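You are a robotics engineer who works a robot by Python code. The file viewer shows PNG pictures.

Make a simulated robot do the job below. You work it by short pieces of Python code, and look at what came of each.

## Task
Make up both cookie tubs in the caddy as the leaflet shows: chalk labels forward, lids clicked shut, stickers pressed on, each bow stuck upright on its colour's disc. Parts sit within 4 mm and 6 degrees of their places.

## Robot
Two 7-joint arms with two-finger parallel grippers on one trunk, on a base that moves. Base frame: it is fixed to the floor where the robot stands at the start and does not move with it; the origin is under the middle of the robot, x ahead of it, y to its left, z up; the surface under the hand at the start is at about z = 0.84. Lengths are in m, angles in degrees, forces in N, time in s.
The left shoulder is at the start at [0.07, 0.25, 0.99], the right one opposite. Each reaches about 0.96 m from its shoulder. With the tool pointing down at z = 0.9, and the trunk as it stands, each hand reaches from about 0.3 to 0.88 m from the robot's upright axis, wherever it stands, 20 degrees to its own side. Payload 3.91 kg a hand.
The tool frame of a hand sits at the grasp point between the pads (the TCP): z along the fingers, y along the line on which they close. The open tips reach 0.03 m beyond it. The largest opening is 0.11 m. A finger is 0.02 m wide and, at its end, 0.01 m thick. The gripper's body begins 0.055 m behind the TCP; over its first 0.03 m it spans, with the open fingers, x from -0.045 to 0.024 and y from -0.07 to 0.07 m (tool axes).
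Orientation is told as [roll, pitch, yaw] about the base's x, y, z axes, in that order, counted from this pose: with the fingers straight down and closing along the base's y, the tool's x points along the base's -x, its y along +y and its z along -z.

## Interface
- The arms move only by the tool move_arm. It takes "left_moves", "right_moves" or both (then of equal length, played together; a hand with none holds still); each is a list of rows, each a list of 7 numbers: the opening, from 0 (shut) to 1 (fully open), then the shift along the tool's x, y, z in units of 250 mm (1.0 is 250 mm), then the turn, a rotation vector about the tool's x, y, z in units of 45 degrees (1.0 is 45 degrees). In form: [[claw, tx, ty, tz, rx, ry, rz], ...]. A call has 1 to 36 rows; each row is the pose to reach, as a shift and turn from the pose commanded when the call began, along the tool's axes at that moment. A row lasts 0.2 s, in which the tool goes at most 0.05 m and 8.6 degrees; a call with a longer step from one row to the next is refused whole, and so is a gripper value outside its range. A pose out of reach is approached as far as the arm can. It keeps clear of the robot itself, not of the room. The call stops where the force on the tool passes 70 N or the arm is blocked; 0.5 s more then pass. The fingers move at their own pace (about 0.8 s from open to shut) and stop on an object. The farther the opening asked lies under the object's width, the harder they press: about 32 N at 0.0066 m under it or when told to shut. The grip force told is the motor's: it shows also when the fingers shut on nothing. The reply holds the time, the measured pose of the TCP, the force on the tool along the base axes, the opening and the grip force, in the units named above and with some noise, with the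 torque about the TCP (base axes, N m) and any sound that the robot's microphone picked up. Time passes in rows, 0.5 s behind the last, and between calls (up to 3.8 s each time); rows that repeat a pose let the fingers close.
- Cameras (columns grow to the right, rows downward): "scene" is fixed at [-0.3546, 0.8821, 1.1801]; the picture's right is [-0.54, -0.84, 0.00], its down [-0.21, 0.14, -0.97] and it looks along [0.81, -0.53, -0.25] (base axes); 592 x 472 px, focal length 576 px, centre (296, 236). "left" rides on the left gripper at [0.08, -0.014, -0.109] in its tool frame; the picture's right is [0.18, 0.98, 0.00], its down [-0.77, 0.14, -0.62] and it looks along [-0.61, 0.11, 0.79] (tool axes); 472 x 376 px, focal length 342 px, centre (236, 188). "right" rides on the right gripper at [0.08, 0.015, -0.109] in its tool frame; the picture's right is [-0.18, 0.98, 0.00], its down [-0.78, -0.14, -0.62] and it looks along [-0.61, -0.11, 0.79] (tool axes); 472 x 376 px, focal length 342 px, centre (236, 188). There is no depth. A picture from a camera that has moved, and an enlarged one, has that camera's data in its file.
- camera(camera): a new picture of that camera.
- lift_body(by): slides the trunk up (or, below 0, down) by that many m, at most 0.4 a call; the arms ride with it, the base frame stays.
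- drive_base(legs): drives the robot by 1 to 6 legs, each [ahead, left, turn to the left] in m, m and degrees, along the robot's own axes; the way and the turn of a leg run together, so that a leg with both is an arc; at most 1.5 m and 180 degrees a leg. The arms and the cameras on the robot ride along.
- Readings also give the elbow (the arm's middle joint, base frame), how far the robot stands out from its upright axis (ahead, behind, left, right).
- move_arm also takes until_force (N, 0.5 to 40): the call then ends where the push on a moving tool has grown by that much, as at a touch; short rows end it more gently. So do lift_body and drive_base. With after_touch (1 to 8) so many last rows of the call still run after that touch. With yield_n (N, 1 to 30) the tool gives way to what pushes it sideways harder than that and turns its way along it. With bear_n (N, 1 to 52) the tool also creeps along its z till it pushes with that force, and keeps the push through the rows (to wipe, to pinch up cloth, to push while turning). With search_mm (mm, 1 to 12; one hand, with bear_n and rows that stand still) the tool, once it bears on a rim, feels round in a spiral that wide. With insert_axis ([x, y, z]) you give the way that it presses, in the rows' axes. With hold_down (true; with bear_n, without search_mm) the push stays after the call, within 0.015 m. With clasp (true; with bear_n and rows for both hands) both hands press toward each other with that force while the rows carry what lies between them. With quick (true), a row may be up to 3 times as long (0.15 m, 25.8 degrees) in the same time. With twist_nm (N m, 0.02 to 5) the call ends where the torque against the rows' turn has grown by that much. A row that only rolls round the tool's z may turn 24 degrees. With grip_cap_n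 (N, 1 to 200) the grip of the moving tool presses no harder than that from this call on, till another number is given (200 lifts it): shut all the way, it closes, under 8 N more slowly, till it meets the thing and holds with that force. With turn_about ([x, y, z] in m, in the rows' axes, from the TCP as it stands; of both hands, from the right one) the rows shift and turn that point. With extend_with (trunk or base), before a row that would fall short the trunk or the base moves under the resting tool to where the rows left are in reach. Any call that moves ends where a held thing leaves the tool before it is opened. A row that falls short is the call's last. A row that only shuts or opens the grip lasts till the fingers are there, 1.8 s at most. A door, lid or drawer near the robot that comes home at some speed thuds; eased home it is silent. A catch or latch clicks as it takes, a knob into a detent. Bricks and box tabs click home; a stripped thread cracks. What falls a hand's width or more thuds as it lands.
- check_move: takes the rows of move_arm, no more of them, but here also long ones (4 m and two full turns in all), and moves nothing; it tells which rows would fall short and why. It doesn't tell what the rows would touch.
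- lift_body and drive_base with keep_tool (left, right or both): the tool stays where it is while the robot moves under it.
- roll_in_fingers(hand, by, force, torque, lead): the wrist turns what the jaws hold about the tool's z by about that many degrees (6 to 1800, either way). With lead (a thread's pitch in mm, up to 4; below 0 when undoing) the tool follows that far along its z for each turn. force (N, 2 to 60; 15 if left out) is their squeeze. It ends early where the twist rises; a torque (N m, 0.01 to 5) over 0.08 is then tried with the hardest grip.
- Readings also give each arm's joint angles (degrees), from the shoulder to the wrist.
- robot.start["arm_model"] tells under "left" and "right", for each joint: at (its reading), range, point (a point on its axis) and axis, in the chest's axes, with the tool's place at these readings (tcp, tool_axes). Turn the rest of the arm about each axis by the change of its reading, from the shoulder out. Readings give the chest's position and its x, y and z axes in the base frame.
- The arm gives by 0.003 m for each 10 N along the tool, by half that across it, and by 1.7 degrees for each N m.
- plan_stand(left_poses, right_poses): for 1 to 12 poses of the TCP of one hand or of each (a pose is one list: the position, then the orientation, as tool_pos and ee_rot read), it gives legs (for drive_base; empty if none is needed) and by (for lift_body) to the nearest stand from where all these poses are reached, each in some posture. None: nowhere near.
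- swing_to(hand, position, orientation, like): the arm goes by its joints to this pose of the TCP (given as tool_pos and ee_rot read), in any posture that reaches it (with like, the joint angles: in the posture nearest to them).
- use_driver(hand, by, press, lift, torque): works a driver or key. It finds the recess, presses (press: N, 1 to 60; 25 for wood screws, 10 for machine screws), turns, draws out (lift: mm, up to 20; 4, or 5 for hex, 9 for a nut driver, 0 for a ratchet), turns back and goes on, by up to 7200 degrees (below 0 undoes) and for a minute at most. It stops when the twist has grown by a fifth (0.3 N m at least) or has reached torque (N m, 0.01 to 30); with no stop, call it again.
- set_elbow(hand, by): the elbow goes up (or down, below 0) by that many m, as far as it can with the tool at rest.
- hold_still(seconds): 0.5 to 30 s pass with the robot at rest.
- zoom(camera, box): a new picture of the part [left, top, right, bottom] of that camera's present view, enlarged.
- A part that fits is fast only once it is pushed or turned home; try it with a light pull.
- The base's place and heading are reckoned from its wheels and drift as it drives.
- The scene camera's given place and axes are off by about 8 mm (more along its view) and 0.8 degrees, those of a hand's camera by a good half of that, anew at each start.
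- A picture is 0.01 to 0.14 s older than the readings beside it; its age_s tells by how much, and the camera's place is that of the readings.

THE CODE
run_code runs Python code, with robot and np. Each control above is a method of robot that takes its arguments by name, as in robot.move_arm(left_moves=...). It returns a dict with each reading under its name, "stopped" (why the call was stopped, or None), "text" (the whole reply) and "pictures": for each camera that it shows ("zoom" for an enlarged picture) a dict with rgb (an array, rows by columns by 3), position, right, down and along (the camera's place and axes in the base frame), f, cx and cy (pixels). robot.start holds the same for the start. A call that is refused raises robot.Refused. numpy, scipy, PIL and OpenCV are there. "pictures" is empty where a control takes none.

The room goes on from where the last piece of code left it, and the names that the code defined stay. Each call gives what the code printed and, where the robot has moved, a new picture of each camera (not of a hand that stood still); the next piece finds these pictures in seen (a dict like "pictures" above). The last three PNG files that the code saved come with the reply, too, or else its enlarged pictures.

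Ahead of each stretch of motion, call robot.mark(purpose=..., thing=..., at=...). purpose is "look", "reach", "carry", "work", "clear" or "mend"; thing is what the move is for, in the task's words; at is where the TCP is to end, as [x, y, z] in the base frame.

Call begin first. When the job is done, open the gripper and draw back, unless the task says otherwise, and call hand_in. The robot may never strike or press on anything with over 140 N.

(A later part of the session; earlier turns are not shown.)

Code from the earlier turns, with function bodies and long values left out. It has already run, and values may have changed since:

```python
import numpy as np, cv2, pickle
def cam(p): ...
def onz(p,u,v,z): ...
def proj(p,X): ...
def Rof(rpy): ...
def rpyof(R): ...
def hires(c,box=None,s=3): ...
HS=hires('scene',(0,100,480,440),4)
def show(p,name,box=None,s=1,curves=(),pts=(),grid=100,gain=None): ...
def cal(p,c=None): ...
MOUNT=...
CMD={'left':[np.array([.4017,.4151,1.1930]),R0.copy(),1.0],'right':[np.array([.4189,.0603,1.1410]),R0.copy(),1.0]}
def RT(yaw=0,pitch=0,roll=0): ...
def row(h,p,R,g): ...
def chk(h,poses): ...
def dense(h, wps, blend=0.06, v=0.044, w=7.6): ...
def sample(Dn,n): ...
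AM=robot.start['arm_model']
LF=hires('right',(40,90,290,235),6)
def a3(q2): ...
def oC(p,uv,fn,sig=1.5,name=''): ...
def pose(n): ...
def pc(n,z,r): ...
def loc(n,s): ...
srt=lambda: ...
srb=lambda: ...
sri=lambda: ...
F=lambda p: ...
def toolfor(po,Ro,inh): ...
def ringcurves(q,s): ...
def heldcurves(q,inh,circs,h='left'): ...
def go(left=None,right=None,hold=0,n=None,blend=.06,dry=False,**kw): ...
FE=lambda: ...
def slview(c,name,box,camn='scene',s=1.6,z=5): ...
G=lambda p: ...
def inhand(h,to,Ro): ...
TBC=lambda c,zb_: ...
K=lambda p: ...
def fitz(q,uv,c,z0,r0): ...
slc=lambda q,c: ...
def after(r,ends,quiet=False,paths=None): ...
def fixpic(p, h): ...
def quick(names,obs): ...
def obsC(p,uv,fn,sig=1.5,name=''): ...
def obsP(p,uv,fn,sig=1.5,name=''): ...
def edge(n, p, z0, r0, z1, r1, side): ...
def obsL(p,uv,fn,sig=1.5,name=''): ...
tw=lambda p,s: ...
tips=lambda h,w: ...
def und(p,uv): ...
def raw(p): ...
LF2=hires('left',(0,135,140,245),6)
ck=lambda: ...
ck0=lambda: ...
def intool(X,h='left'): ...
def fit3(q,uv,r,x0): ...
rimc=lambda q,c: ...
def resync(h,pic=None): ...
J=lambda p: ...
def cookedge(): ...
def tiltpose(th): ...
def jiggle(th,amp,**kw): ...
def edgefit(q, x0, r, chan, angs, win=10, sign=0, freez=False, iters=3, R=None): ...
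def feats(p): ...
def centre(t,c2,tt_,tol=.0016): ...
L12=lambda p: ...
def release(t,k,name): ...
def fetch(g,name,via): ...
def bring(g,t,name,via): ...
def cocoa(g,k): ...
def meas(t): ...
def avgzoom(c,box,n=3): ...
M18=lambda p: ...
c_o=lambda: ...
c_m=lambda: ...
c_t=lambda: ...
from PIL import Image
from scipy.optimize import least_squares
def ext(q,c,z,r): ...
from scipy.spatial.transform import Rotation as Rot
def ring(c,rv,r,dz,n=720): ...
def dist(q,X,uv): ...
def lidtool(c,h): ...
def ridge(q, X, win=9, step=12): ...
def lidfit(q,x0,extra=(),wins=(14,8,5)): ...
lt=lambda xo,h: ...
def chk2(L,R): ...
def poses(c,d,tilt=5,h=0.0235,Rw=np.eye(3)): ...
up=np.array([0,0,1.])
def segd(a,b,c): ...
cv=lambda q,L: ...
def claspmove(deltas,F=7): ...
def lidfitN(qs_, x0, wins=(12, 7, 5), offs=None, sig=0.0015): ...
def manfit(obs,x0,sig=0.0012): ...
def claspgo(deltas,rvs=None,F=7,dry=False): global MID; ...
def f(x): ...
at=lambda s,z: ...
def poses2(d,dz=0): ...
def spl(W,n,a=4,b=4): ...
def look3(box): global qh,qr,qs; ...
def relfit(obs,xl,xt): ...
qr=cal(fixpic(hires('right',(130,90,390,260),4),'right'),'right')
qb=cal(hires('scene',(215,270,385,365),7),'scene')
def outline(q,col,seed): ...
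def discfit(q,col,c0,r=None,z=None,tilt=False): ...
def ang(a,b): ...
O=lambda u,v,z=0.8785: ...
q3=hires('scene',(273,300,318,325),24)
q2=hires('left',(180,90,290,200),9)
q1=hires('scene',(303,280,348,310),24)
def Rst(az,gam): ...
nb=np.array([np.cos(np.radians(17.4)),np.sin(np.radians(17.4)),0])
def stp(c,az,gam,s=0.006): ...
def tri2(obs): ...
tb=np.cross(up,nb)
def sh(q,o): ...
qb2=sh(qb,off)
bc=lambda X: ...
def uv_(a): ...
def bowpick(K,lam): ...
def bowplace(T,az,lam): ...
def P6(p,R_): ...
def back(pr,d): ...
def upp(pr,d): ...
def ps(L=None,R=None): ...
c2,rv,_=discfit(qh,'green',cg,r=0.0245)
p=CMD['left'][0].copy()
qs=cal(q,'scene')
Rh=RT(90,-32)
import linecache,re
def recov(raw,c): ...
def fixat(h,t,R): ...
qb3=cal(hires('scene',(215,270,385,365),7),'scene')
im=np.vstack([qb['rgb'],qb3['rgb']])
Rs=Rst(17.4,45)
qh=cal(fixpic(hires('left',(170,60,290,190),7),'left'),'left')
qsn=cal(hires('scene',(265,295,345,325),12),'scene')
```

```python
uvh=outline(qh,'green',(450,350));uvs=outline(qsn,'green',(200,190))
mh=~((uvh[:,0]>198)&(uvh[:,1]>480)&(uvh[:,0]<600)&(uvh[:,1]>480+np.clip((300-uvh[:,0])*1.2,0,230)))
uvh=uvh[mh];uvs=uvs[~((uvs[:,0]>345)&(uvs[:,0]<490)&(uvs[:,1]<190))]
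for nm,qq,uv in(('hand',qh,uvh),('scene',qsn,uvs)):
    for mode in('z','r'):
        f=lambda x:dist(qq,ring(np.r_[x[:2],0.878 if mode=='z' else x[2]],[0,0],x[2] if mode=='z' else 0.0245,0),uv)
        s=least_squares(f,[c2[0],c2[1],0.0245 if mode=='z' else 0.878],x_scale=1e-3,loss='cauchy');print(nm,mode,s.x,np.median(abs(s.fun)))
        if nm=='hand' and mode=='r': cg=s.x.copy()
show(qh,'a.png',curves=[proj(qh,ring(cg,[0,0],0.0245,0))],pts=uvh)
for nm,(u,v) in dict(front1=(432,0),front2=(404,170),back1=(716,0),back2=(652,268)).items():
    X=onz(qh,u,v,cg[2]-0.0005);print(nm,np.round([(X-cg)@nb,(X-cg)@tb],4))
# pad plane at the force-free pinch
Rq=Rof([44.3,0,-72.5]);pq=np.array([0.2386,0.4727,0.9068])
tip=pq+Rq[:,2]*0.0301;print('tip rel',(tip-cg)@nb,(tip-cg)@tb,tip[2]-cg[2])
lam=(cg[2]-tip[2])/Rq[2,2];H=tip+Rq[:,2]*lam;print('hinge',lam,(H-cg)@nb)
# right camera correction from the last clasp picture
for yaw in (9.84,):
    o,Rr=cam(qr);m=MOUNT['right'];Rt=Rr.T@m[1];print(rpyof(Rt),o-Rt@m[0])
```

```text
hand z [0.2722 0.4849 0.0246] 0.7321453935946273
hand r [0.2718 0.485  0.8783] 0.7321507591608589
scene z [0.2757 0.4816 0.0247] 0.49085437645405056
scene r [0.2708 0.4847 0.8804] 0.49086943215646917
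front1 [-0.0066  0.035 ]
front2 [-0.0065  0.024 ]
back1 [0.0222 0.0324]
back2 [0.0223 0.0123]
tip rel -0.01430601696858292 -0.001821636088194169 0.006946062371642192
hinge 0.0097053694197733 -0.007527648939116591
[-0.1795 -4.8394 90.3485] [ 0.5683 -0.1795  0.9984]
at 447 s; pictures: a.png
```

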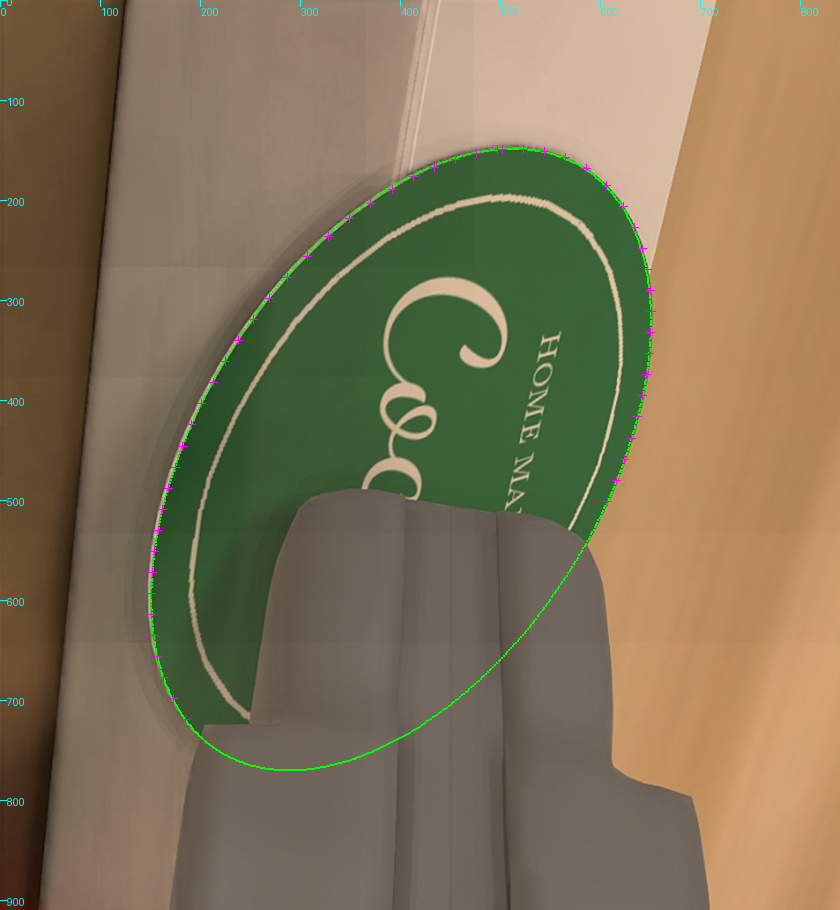

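```python
show(q2,'a.png',grid=0);show(q1,'b.png',grid=0);show(q3,'c.png',grid=0)
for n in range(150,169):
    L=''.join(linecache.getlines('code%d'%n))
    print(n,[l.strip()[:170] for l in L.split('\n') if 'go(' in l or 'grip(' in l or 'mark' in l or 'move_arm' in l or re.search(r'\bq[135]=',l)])
```

```text
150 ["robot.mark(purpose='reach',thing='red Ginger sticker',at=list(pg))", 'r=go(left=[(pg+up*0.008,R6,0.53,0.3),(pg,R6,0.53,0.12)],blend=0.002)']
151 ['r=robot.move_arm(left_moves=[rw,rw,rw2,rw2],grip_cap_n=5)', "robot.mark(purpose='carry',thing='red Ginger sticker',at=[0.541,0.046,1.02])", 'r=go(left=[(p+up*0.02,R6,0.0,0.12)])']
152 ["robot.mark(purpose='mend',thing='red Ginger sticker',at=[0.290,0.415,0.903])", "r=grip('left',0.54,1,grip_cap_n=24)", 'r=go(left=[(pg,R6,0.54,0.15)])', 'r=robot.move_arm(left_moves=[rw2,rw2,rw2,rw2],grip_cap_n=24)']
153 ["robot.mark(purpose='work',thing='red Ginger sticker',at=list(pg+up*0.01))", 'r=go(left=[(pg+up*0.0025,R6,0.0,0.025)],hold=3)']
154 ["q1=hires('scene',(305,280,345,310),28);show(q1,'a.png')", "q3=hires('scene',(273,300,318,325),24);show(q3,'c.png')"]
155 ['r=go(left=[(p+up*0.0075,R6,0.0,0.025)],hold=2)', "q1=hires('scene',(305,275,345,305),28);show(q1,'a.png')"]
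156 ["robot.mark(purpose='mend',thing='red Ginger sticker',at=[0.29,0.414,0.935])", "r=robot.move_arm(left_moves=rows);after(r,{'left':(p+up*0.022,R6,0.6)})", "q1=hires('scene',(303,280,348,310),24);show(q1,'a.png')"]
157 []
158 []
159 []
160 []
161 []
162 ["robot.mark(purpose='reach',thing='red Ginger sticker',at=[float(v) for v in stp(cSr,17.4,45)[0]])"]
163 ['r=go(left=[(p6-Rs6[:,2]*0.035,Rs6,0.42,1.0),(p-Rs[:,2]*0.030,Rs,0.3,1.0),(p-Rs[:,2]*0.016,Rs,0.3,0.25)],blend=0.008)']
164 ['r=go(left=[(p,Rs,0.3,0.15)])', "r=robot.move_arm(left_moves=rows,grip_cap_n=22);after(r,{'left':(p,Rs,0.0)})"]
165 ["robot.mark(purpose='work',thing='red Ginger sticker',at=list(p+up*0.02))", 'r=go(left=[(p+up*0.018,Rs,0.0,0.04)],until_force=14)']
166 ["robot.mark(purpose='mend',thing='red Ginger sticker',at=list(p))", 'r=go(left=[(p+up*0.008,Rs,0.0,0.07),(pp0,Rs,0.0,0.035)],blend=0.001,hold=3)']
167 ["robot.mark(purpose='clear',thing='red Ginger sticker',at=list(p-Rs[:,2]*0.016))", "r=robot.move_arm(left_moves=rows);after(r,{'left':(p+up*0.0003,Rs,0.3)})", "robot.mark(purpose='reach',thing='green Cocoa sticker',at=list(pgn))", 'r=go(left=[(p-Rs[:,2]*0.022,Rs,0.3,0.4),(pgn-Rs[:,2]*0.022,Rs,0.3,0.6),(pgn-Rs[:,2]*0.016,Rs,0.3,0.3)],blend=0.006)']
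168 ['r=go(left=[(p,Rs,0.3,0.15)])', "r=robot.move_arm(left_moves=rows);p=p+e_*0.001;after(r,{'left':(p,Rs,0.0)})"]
at 447 s; pictures: a.png, b.png, c.png
```

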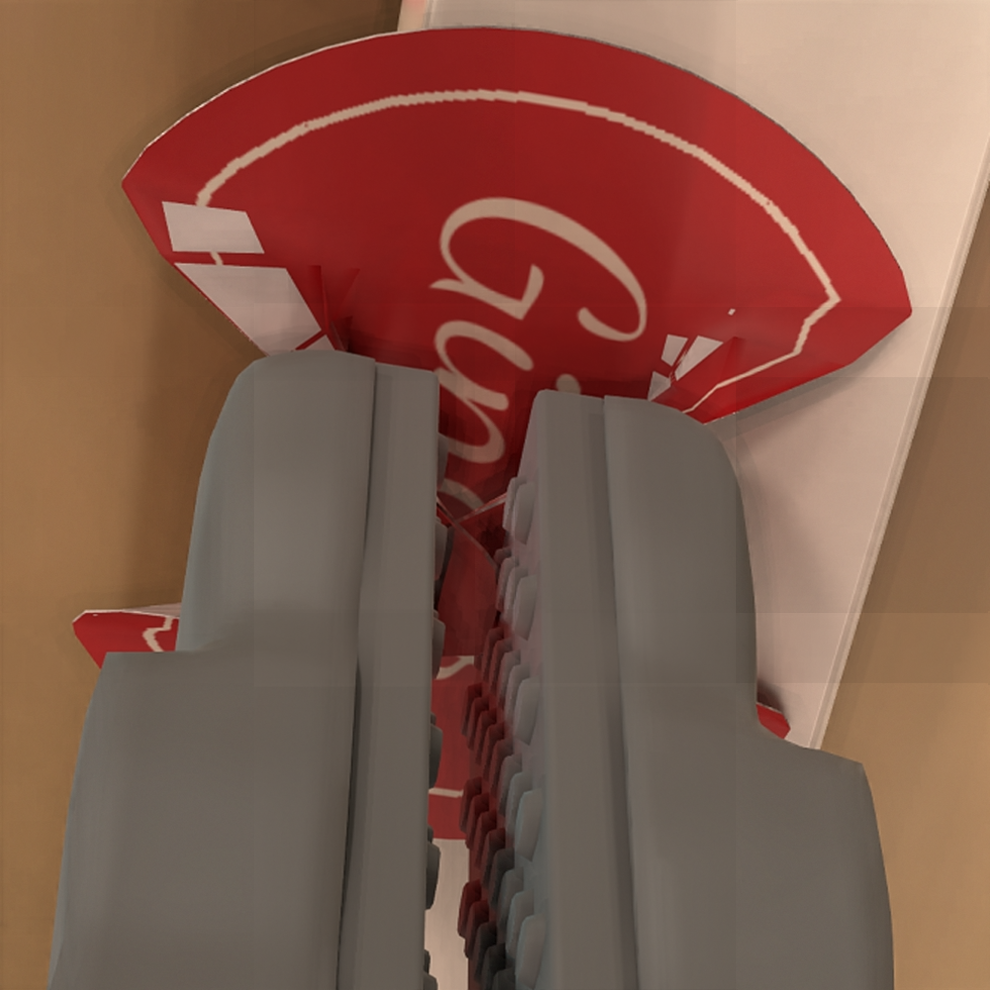

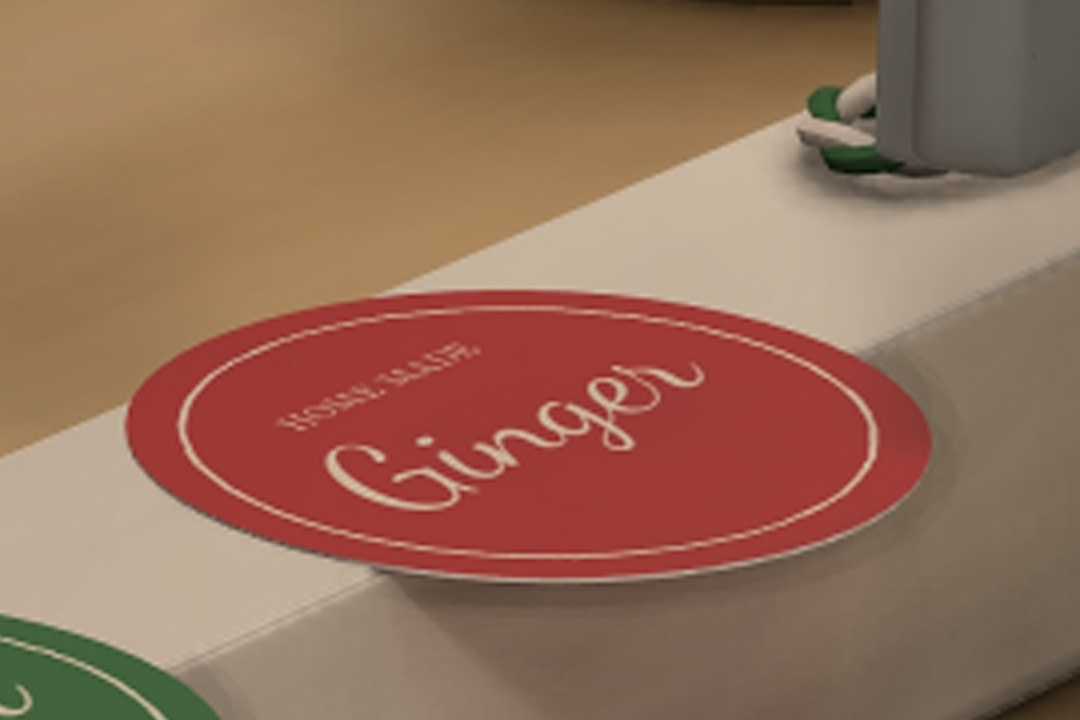

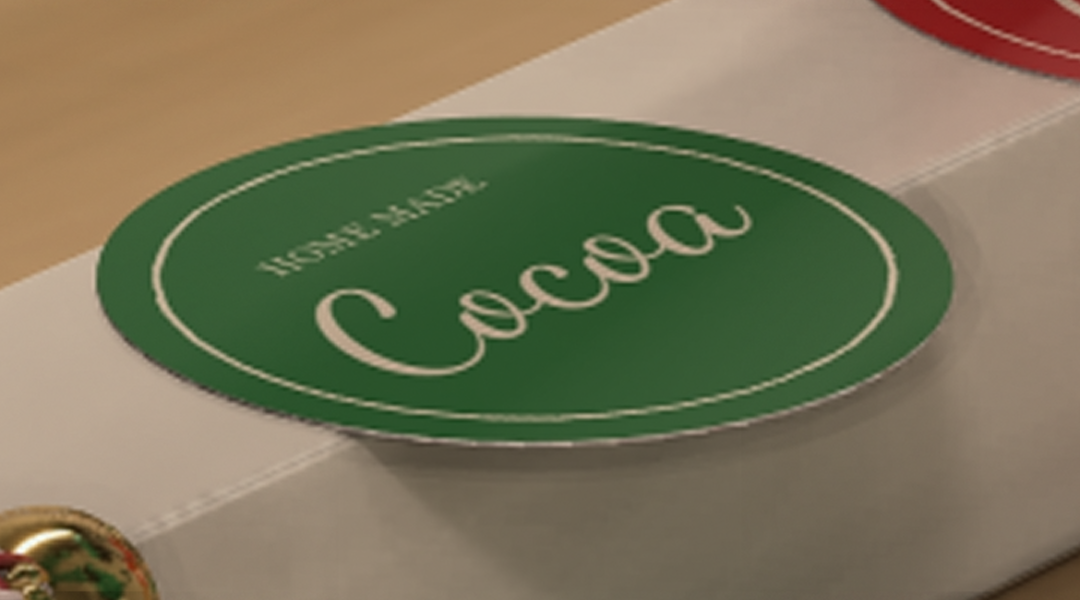

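```python
def stp2(c,az,gam,s):
    R_=Rst(az,gam);return c-0.0076*uv_(az)-R_[:,2]*(0.0301+s),R_
print(uv_(17.4),nb)
for gam in (25,30,35,40,45,60,75,90,105):
    a,R_=stp2(cg,17.6,gam,0.002)
    print(gam,np.round(a,4),chk('left',[(a-R_[:,2]*0.02,R_),(a,R_),(a+up*0.03,R_)])[:260].replace('\n',' '))
print(AM['left']['range'])
```

```text
[0.9542 0.299  0.    ] [0.9542 0.299  0.    ]
25 [0.2368 0.4739 0.8919] every row is in reach
30 [0.238  0.4743 0.8944] every row is in reach
35 [0.2394 0.4748 0.8967] every row is in reach
40 [0.2411 0.4753 0.8989] every row is in reach
45 [0.2429 0.4759 0.901 ] every row is in reach
60 [0.2492 0.4779 0.9061] every row is in reach
75 [0.2566 0.4802 0.9093] every row is in reach
90 [0.2645 0.4827 0.9104] every row is in reach
105 [0.2724 0.4853 0.9093] every row is in reach
[[-66.0, 170.0], [-23.0, 147.0], [-147.0, 147.0], [2.0, 144.0], [-164.0, 164.0], [-115.0, 115.0], [-172.0, 172.0]]
at 447 s; pictures: scene
```

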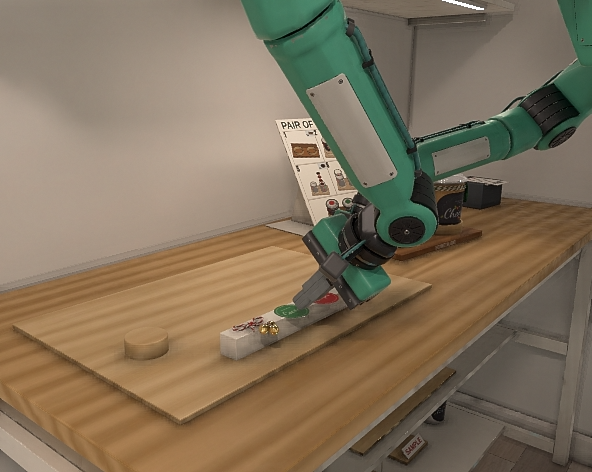

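```python
a,Rs=stp2(cg,17.6,30,0.0015)
robot.mark(purpose='mend',thing='green Cocoa sticker',at=list(map(float,a)))
p1,R1=stp2(cg,17.6,37,0.027);p2,R2=stp2(cg,17.6,30,0.022)
PRt=CMD['right'][0].copy();print(PRt,rpyof(CMD['right'][1]),CMD['right'][2])
CMD['right'][2]=0.0
r=go(left=[(p1+up*0.002,R1,0.16,0.35),(p2,Rs,0.22,0.35),(a-Rs[:,2]*0.004,Rs,0.22,0.18)],right=[(PRt-up*0.009,CMD['right'][1],0.0,0.06)],blend=0.005,hold=1)
qh=cal(fixpic(hires('left',(150,50,320,200),6),'left'),'left')
show(qh,'a.png',curves=[proj(qh,ring(cg,[0,0],0.0245,0))])
q=hires('scene',(255,280,385,365),6);show(q,'b.png',s=1.5,grid=0)
```

```text
[0.3715 0.3308 0.872 ] [  0. -32.  90.] 0.0
left pos [0.2348 0.4717 0.8956] rot [60.0, 0.3, -72.1] err mm [-0.3 -1.7 -0.5] [0.3 0.1 0.3] F [-0.6, 0.5, 0.2] T [0.01, 0.02, 0.0] open 0.0248 grip 0.0 q [12.6, 75.6, -103.3, 114.2, -55.6, -78.8, 53.8]
right pos [0.3707 0.3294 0.8781] rot [-0.1, -33.2, 90.5] err mm [-0.8 -1.4 15.1] [ 1.2 -0.1  0.4] F [-1.0, -4.5, 21.2] T [0.03, 0.02, 0.0] open 0.0 grip 25.3 q [42.0, -14.3, -94.3, 63.7, 48.3, -45.5, -7.9]
clock: 449.0 | left joints allow a turn about the tool's z of: [230.0, -120.0] | right joints allow a turn about the tool's z of: [0.0, -110.0] | stopped: None
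at 449 s; pictures: scene, left, a.png, b.png
```

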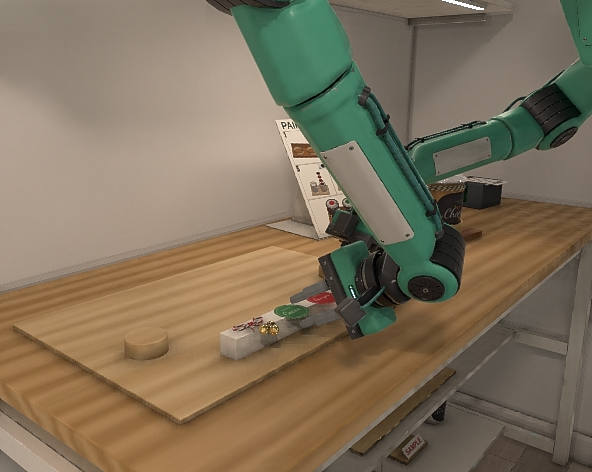

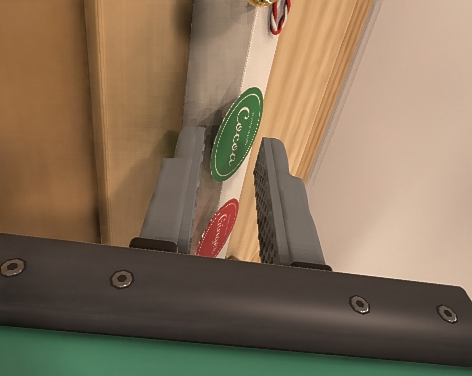

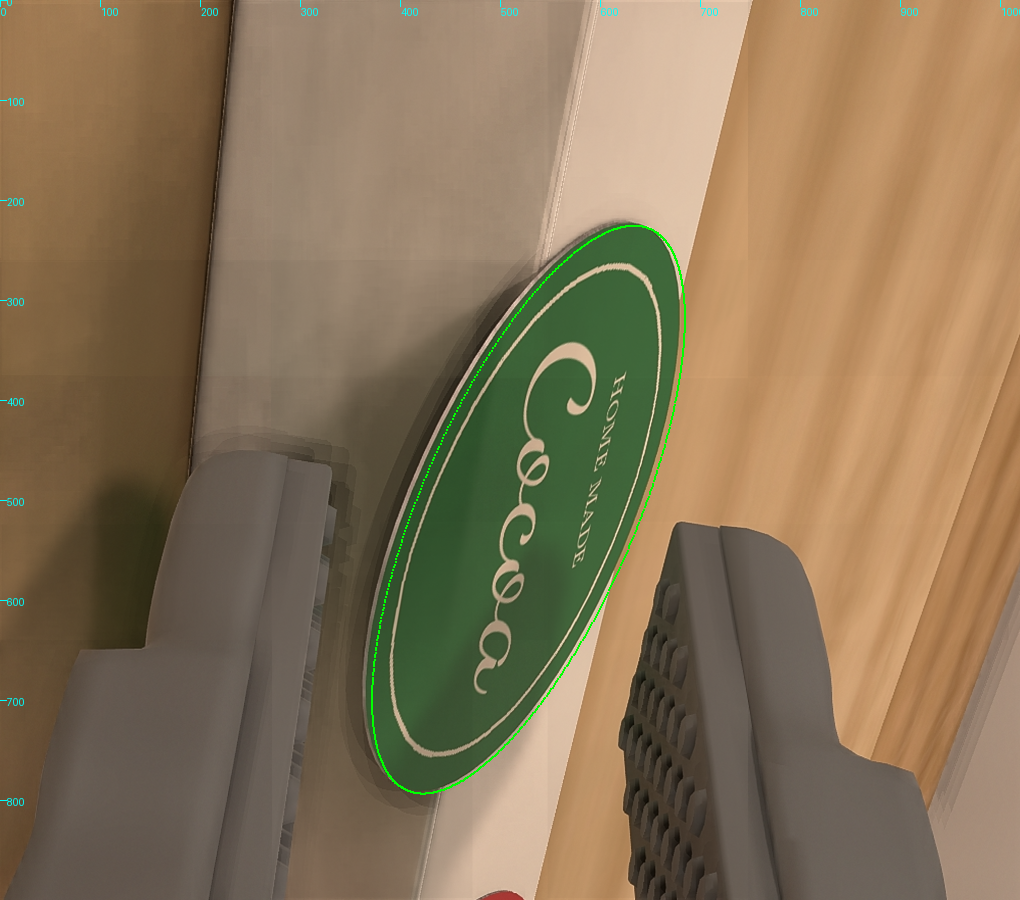

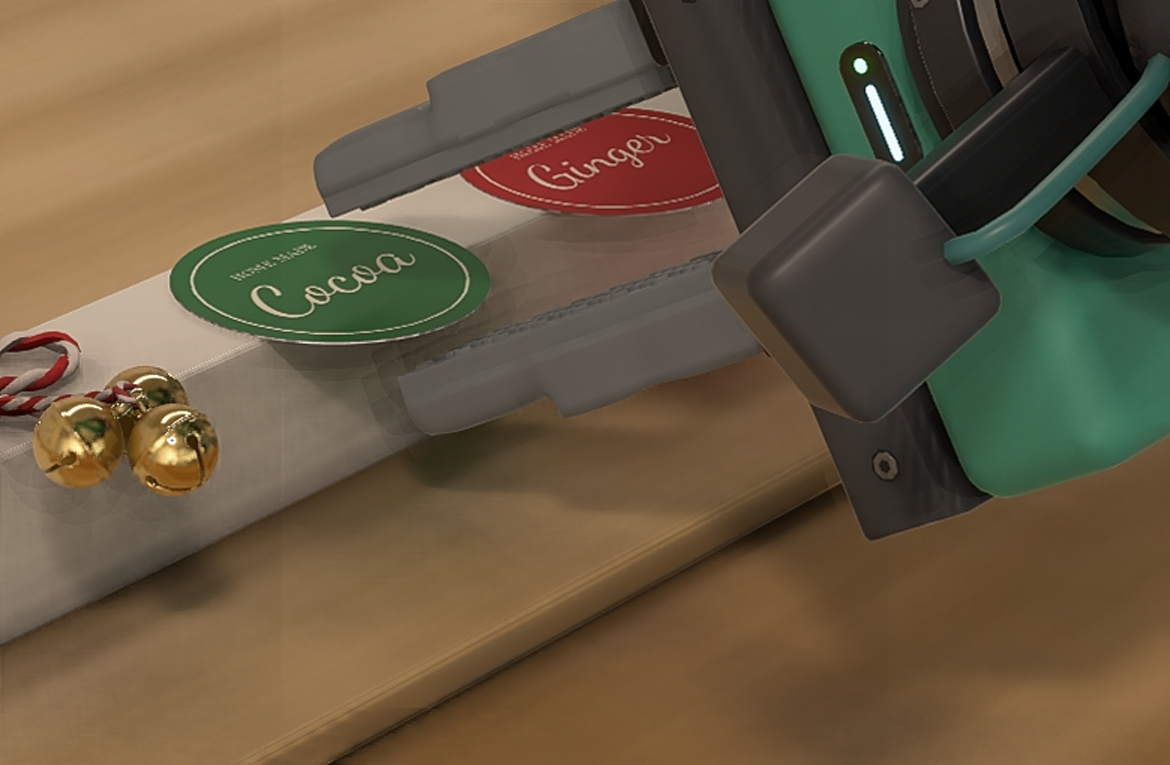

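```python
CMD['right'][0]=np.array([0.3712,0.3297,0.8692])
cg2,_,_=discfit(qh,'green',cg,r=0.0245)
print(cg2-cg)
a,Rs=stp2(cg2,17.6,30,0.0015)
print(a-CMD['left'][0])
rows=[row('left',CMD['left'][0]+(a-CMD['left'][0])*s_,Rs,g) for s_,g in((0.5,0.2),(0.9,0.16),(1,0.12),(1,0.08),(1,0.04),(1,0.0),(1,0.0))]
r=after(robot.move_arm(left_moves=rows,grip_cap_n=200),{'left':(a,Rs,0.0)})
print(np.round(r['right_force'],1))
qh=cal(fixpic(hires('left',(170,60,300,190),7),'left'),'left');show(qh,'a.png')
q=hires('scene',(255,290,325,335),6);show(q,'b.png',s=3,grid=0)
```

```text
green [0.2722 0.4849 0.8775] [0. 0.] 0.0245 med 0.7 83
[ 0.0005 -0.0001 -0.0008]
[ 0.004   0.002  -0.0026]
left pos [0.239  0.4741 0.8939] rot [59.8, 0.1, -72.0] err mm [ 0.1 -0.3  0.6] [0.  0.2 0.4] F [-0.4, 0.4, -0.5] T [0.03, 0.0, 0.0] open 0.0 grip 32.0 q [12.8, 75.5, -102.9, 113.6, -55.2, -78.1, 53.9]
clock: 451.4 | left joints allow a turn about the tool's z of: [230.0, -120.0] | stopped: None
[ 0.1 -4.1 19.7]
at 451 s; pictures: scene, left, a.png, b.png
```

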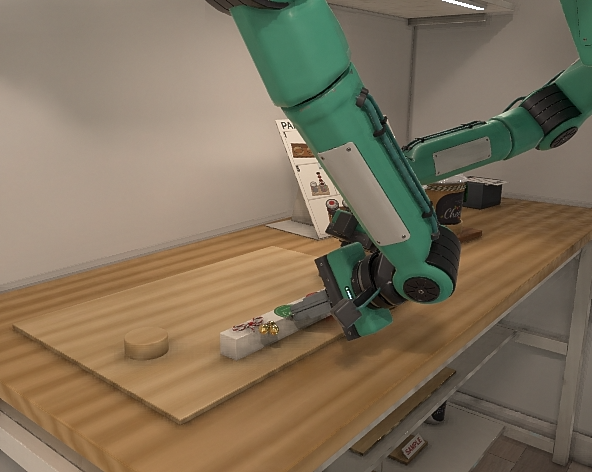

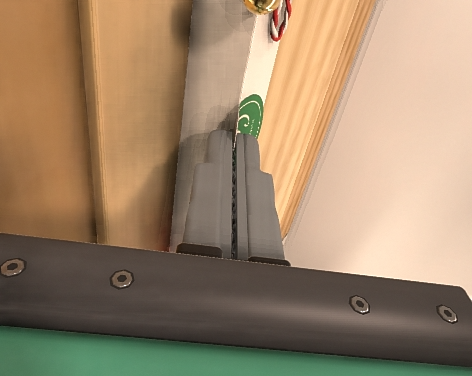

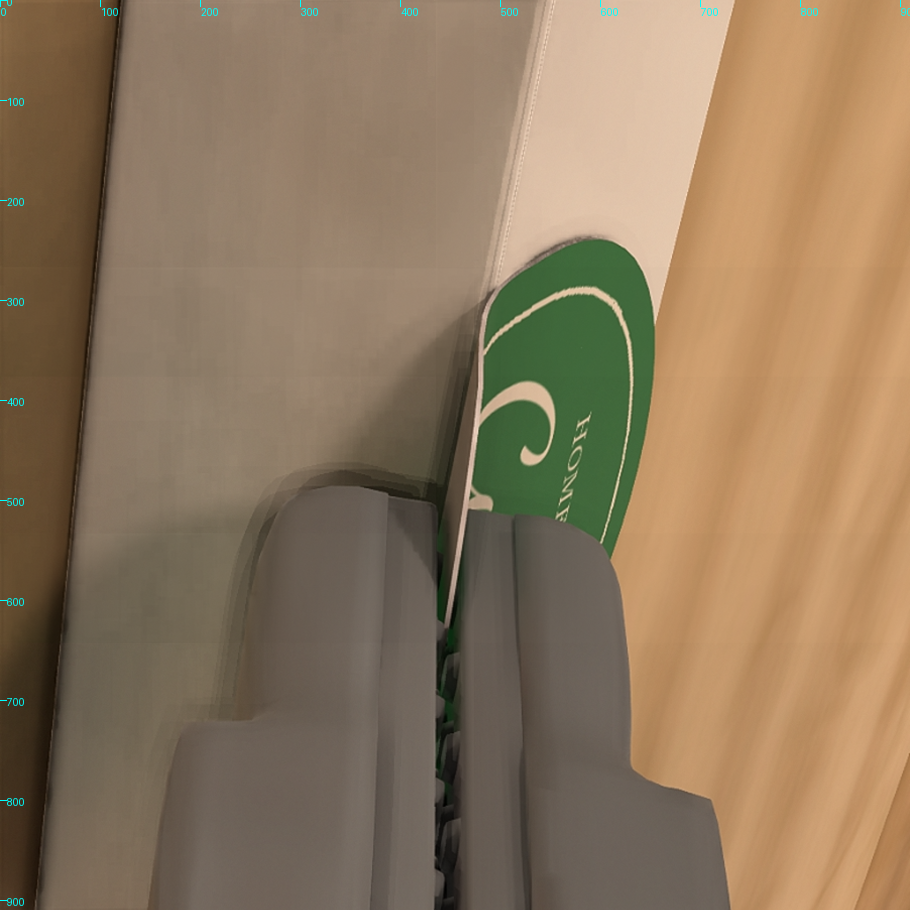

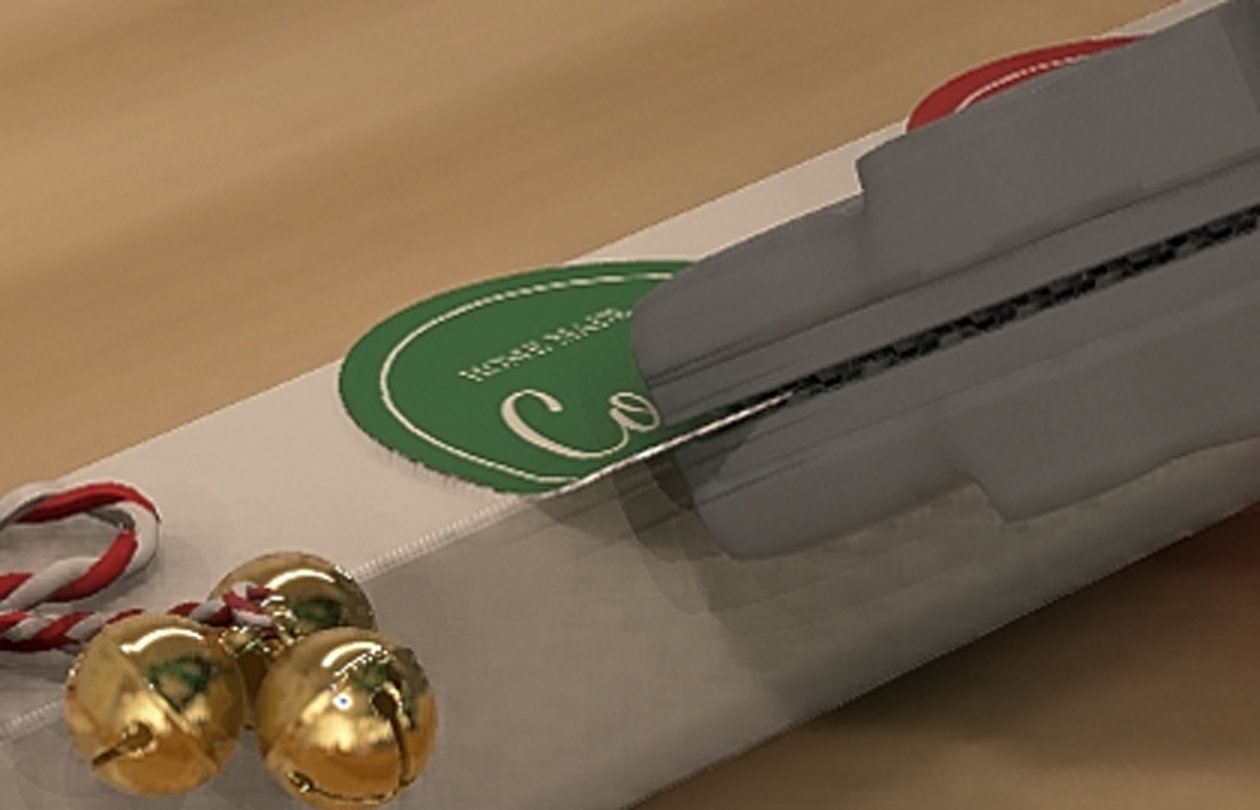

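```python
p0g=CMD['left'][0].copy()
robot.mark(purpose='work',thing='green Cocoa sticker',at=list(map(float,p0g+up*0.02)))
for k,d in enumerate([0.002,0.004,0.0055,0.007,0.0085]):
    pp=p0g+up*d
    r=after(robot.move_arm(left_moves=[row('left',(CMD['left'][0]+pp)/2,Rs,0),row('left',pp,Rs,0)]),{'left':(pp,Rs,0.)},quiet=True)
    print(d,np.round(r['left_force'],2),r['left_tool_pos'],r['left_opening'],np.round(r['right_force'],2),r['stopped'],[l for l in r['text'].split('\n') if 'sound' in l or 'hear' in l])
    if r['stopped'] or r['left_force'][2]<-22 or (r['left_force'][2]>-2.5): break
q=hires('scene',(255,280,325,335),6);show(q,'a.png',s=3,grid=0)
qh=cal(fixpic(hires('left',(170,60,300,190),7),'left'),'left');show(qh,'b.png')
```

```text
clock: 452.0 | left joints allow a turn about the tool's z of: [230.0, -120.0] | stopped: None
0.002 [ 0.4  0.6 -9.6] [0.2391, 0.4741, 0.8941] 0.0 [-2.3 -6.4 21. ] None []
clock: 452.5 | left joints allow a turn about the tool's z of: [230.0, -120.0] | stopped: None
0.004 [  0.9   1.7 -18.8] [0.2392, 0.4742, 0.8944] 0.0 [-1.1 -6.  21.8] None []
clock: 453.2 | left joints allow a turn about the tool's z of: [230.0, -120.0] | stopped: None
0.0055 [-0.3  0.2  0.1] [0.2386, 0.474, 0.9] 0.0 [-0.5 -3.1 20.3] None []
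at 453 s; pictures: scene, left, a.png, b.png
```

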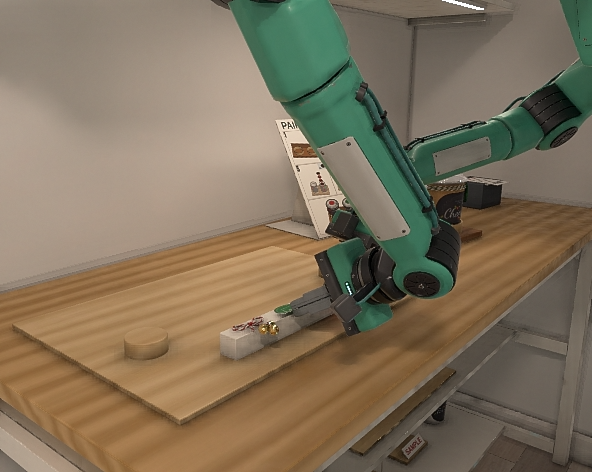

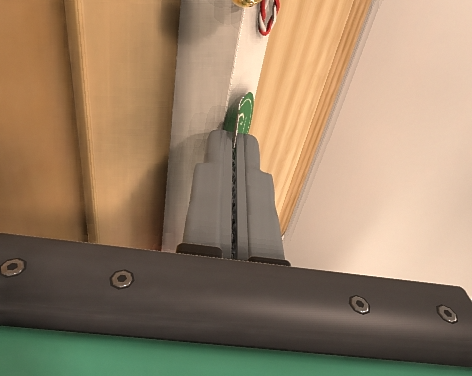

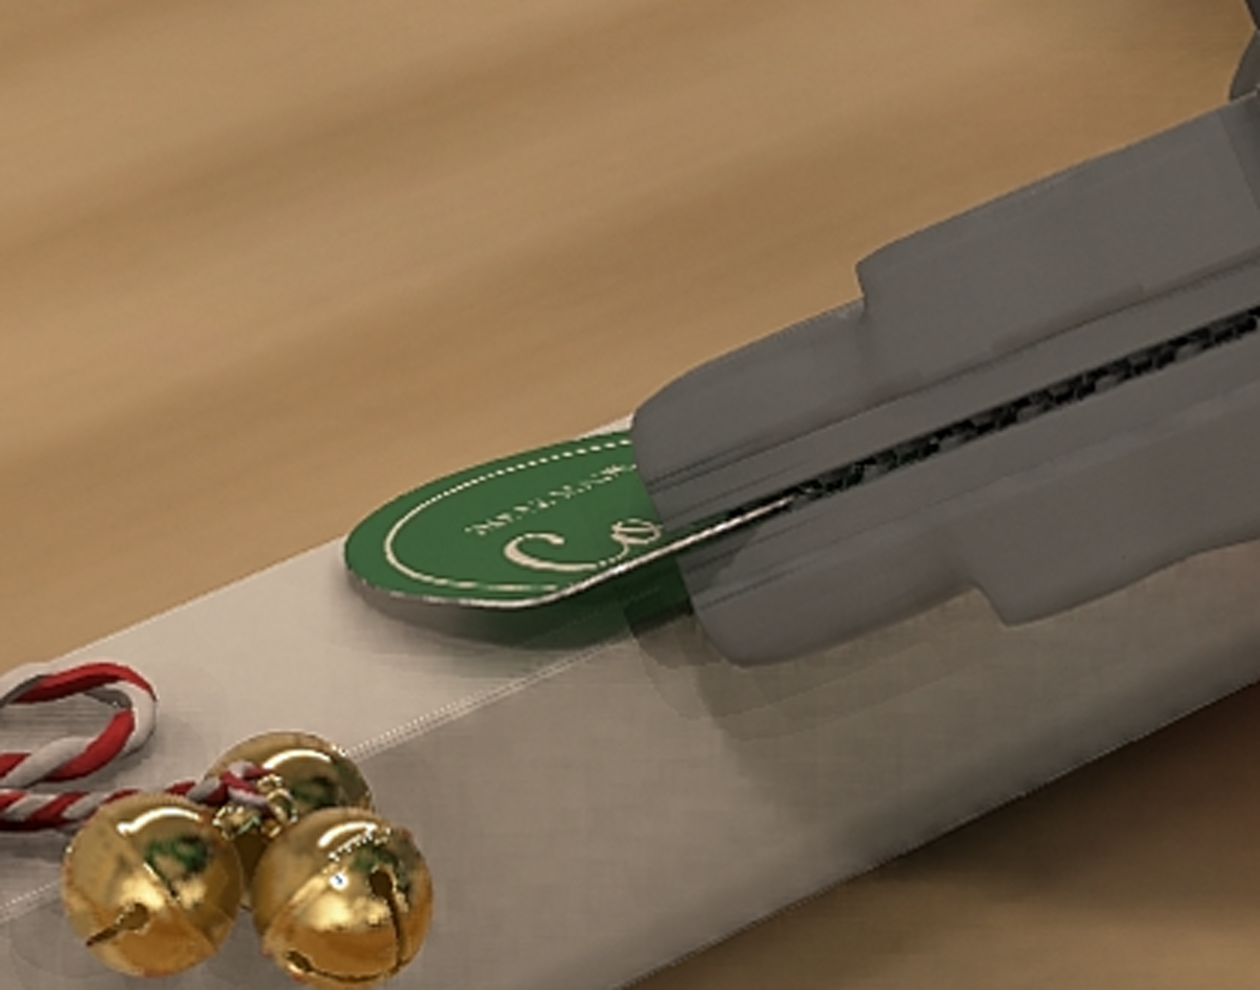

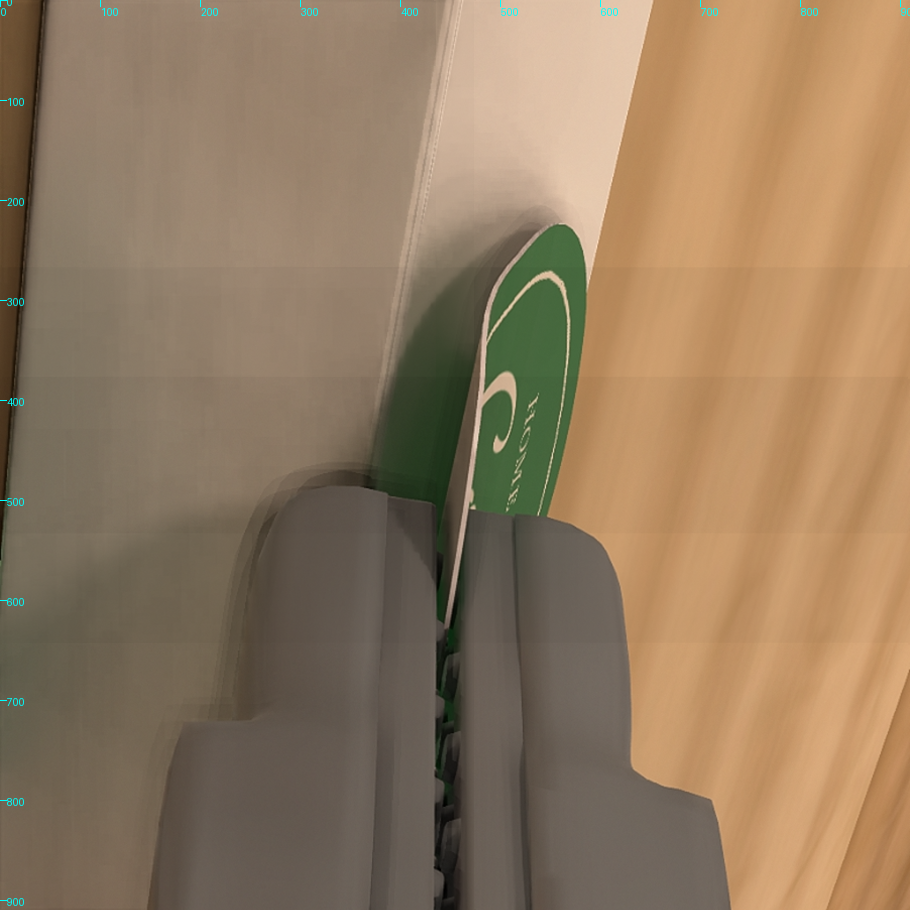

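```python
TL=np.array([0.5408,0.0455]);TR=np.array([0.567,-0.109]);ZL=0.990;AZ=9.84
SH=0.0015
def toolat(H,az,gam,s=None):
    R_=Rst(az,gam);return H-R_[:,2]*(0.0301+(SH if s is None else s)),R_
def laypose(T,phi,gam,dz=0.0):
    far=np.r_[T,ZL+0.0005+dz]+uv_(AZ)*0.0245
    return toolat(far+0.0321*(-np.cos(np.radians(phi))*uv_(AZ)+np.sin(np.radians(phi))*up),AZ,gam)
pa,Ra=laypose(TR,42,42,0.012)
print(pa,chk('left',[(np.array([0.37,0.33,1.03]),Rst(14,36)),(np.array([0.45,0.1,1.07]),Ra),(pa,Ra),laypose(TR,20,65),laypose(TR,0,90)]))
PARK=(np.array([0.47,-0.29,1.12]),RT(62,-45))
c=CMD['left'][0].copy();cr_=CMD['right'][0].copy()
wl=[(c+up*0.03,Rs,0,0.35),(np.array([0.27,0.44,0.99]),Rst(17,33),0,0.45),(np.array([0.36,0.30,1.06]),Rst(14,38),0,0.7),(np.array([0.47,0.04,1.085]),Ra,0,0.8),(pa+up*0.025,Ra,0,0.8),(pa,Ra,0,0.4)]
wr=[(cr_+up*0.05-np.array([0,0.02,0]),Rh,0,0.8),(np.array([0.37,0.16,1.03]),RT(85,-34),0,1.0),(np.array([0.37,-0.05,1.08]),RT(70,-40),0,1.0),(PARK[0],PARK[1],0,1.0)]
Dl=dense('left',wl,.04);Dr=dense('right',wr,.04);print(Dl[0][-1],Dr[0][-1])
nl=int(np.ceil(Dl[0][-1]+1.7));nr=int(np.ceil(Dr[0][-1]+1.7))
sl=sample(Dl,nl);sr=sample(Dr,nr);sr+=[sr[-1]]*(nl-nr)
for a_,b_ in zip(sl,sr): print(np.round(a_[0],3),np.round(b_[0],3),round(np.linalg.norm(a_[0]-b_[0]),3))
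rows=dict(left_moves=[row('left',*x) for x in sl],right_moves=[row('right',*x) for x in sr])
print(robot.check_move(**rows)['text'])
```

```text
[ 0.5445 -0.1129  1.0451] left hand would fall short: row 2, 3, 4, 5 (row 2: the arm would meet the other arm; short by 0.211 m and 6.0 degrees; another posture of the arm reaches the last pose; with extend_with the robot looks for a place from which the rows are in reach)
25.67442024815256 16.568504855954064
[0.239 0.474 0.905] [0.371 0.325 0.882] 0.201
[0.239 0.474 0.917] [0.371 0.314 0.906] 0.208
[0.241 0.471 0.933] [0.371 0.289 0.935] 0.224
[0.249 0.463 0.948] [0.371 0.255 0.96 ] 0.242
[0.257 0.455 0.964] [0.37  0.221 0.985] 0.261
[0.265 0.445 0.978] [0.37  0.188 1.01 ] 0.28
[0.275 0.431 0.992] [0.37  0.151 1.03 ] 0.298
[0.29  0.409 1.006] [0.37  0.111 1.042] 0.31
[0.305 0.385 1.017] [0.37  0.07  1.051] 0.324
[0.32  0.362 1.029] [0.37  0.029 1.061] 0.338
[0.335 0.339 1.041] [ 0.37  -0.011  1.071] 0.353
[0.35  0.315 1.051] [ 0.374 -0.052  1.08 ] 0.369
[0.364 0.288 1.06 ] [ 0.387 -0.091  1.087] 0.381
[0.378 0.257 1.064] [ 0.403 -0.129  1.093] 0.389
[0.391 0.226 1.067] [ 0.419 -0.168  1.1  ] 0.396
[0.405 0.195 1.07 ] [ 0.435 -0.206  1.106] 0.403
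[0.418 0.163 1.073] [ 0.451 -0.244  1.112] 0.411
[0.431 0.132 1.076] [ 0.464 -0.275  1.117] 0.41
[0.444 0.1   1.079] [ 0.47 -0.29  1.12] 0.393
[0.458 0.069 1.082] [ 0.47 -0.29  1.12] 0.361
[0.472 0.038 1.083] [ 0.47 -0.29  1.12] 0.33
[0.486 0.007 1.082] [ 0.47 -0.29  1.12] 0.3
[ 0.501 -0.024  1.079] [ 0.47 -0.29  1.12] 0.271
[ 0.516 -0.054  1.076] [ 0.47 -0.29  1.12] 0.244
[ 0.531 -0.085  1.073] [ 0.47 -0.29  1.12] 0.219
[ 0.544 -0.112  1.065] [ 0.47 -0.29  1.12] 0.201
[ 0.544 -0.113  1.052] [ 0.47 -0.29  1.12] 0.204
[ 0.544 -0.113  1.045] [ 0.47 -0.29  1.12] 0.206
every row is in reach
at 453 s; pictures: scene
```

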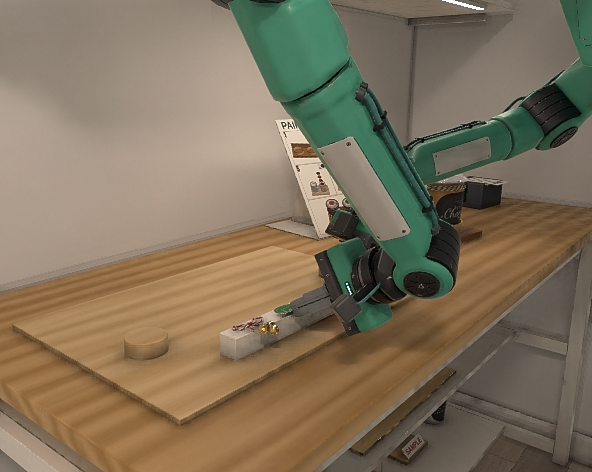

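```python
robot.mark(purpose='carry',thing='green Cocoa sticker',at=list(map(float,laypose(TR,0,90)[0])))
r=after(robot.move_arm(**rows),{'left':sl[-1],'right':sr[-1]})
qh=cal(fixpic(hires('left',(110,20,380,240),4),'left'),'left')
show(qh,'a.png',curves=[proj(qh,ring(np.r_[TR,ZL],[0,0],0.047,0)),proj(qh,ring(np.r_[TR,0.9795],[0,0],0.06,0))])
qr2=fixpic(hires('right',(130,0,340,150),5),'right');show(qr2,'b.png',curves=[proj(qr2,ring(np.r_[TR,ZL],[0,0],0.047,0))])
qs=cal(hires('scene',(400,130,490,205),12),'scene');show(qs,'c.png',curves=[proj(qs,ring(np.r_[TR,ZL],[0,0],0.047,0))])
```

```text
left pos [0.3545 0.3066 1.0541] rot [52.5, 0.2, -75.9] err mm [-190.   419.5    9. ] [ 1.1 -4.4  4.2] F [0.9, -0.3, 0.6] T [-0.02, 0.03, 0.03] open 0.0 grip 32.0 q [29.2, 69.9, -89.8, 144.0, -22.0, -86.5, 14.6]
right pos [ 0.3899 -0.0933  1.0808] rot [0.2, -41.5, 68.7] err mm [-80.1 196.7 -39.2] [-3.1  1.6  6.8] F [0.9, 0.0, 0.4] T [-0.04, -0.03, -0.04] open 0.0 grip 25.3 q [45.7, 55.5, -79.1, 134.9, 46.7, -47.4, 11.5]
clock: 456.9 | left hand out of reach, approached as far as the arm can: row 13 (row 13: joint 4 at its end (1 is at the shoulder); short by 0.022 m and 1.0 degrees) | left joints allow a turn about the tool's z of: [210.0, -260.0] | right joints allow a turn about the tool's z of: [220.0, -250.0] | stopped: None
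LARGE POSE ERROR
LARGE POSE ERROR
at 457 s; pictures: scene, right, left, a.png, b.png, c.png
```

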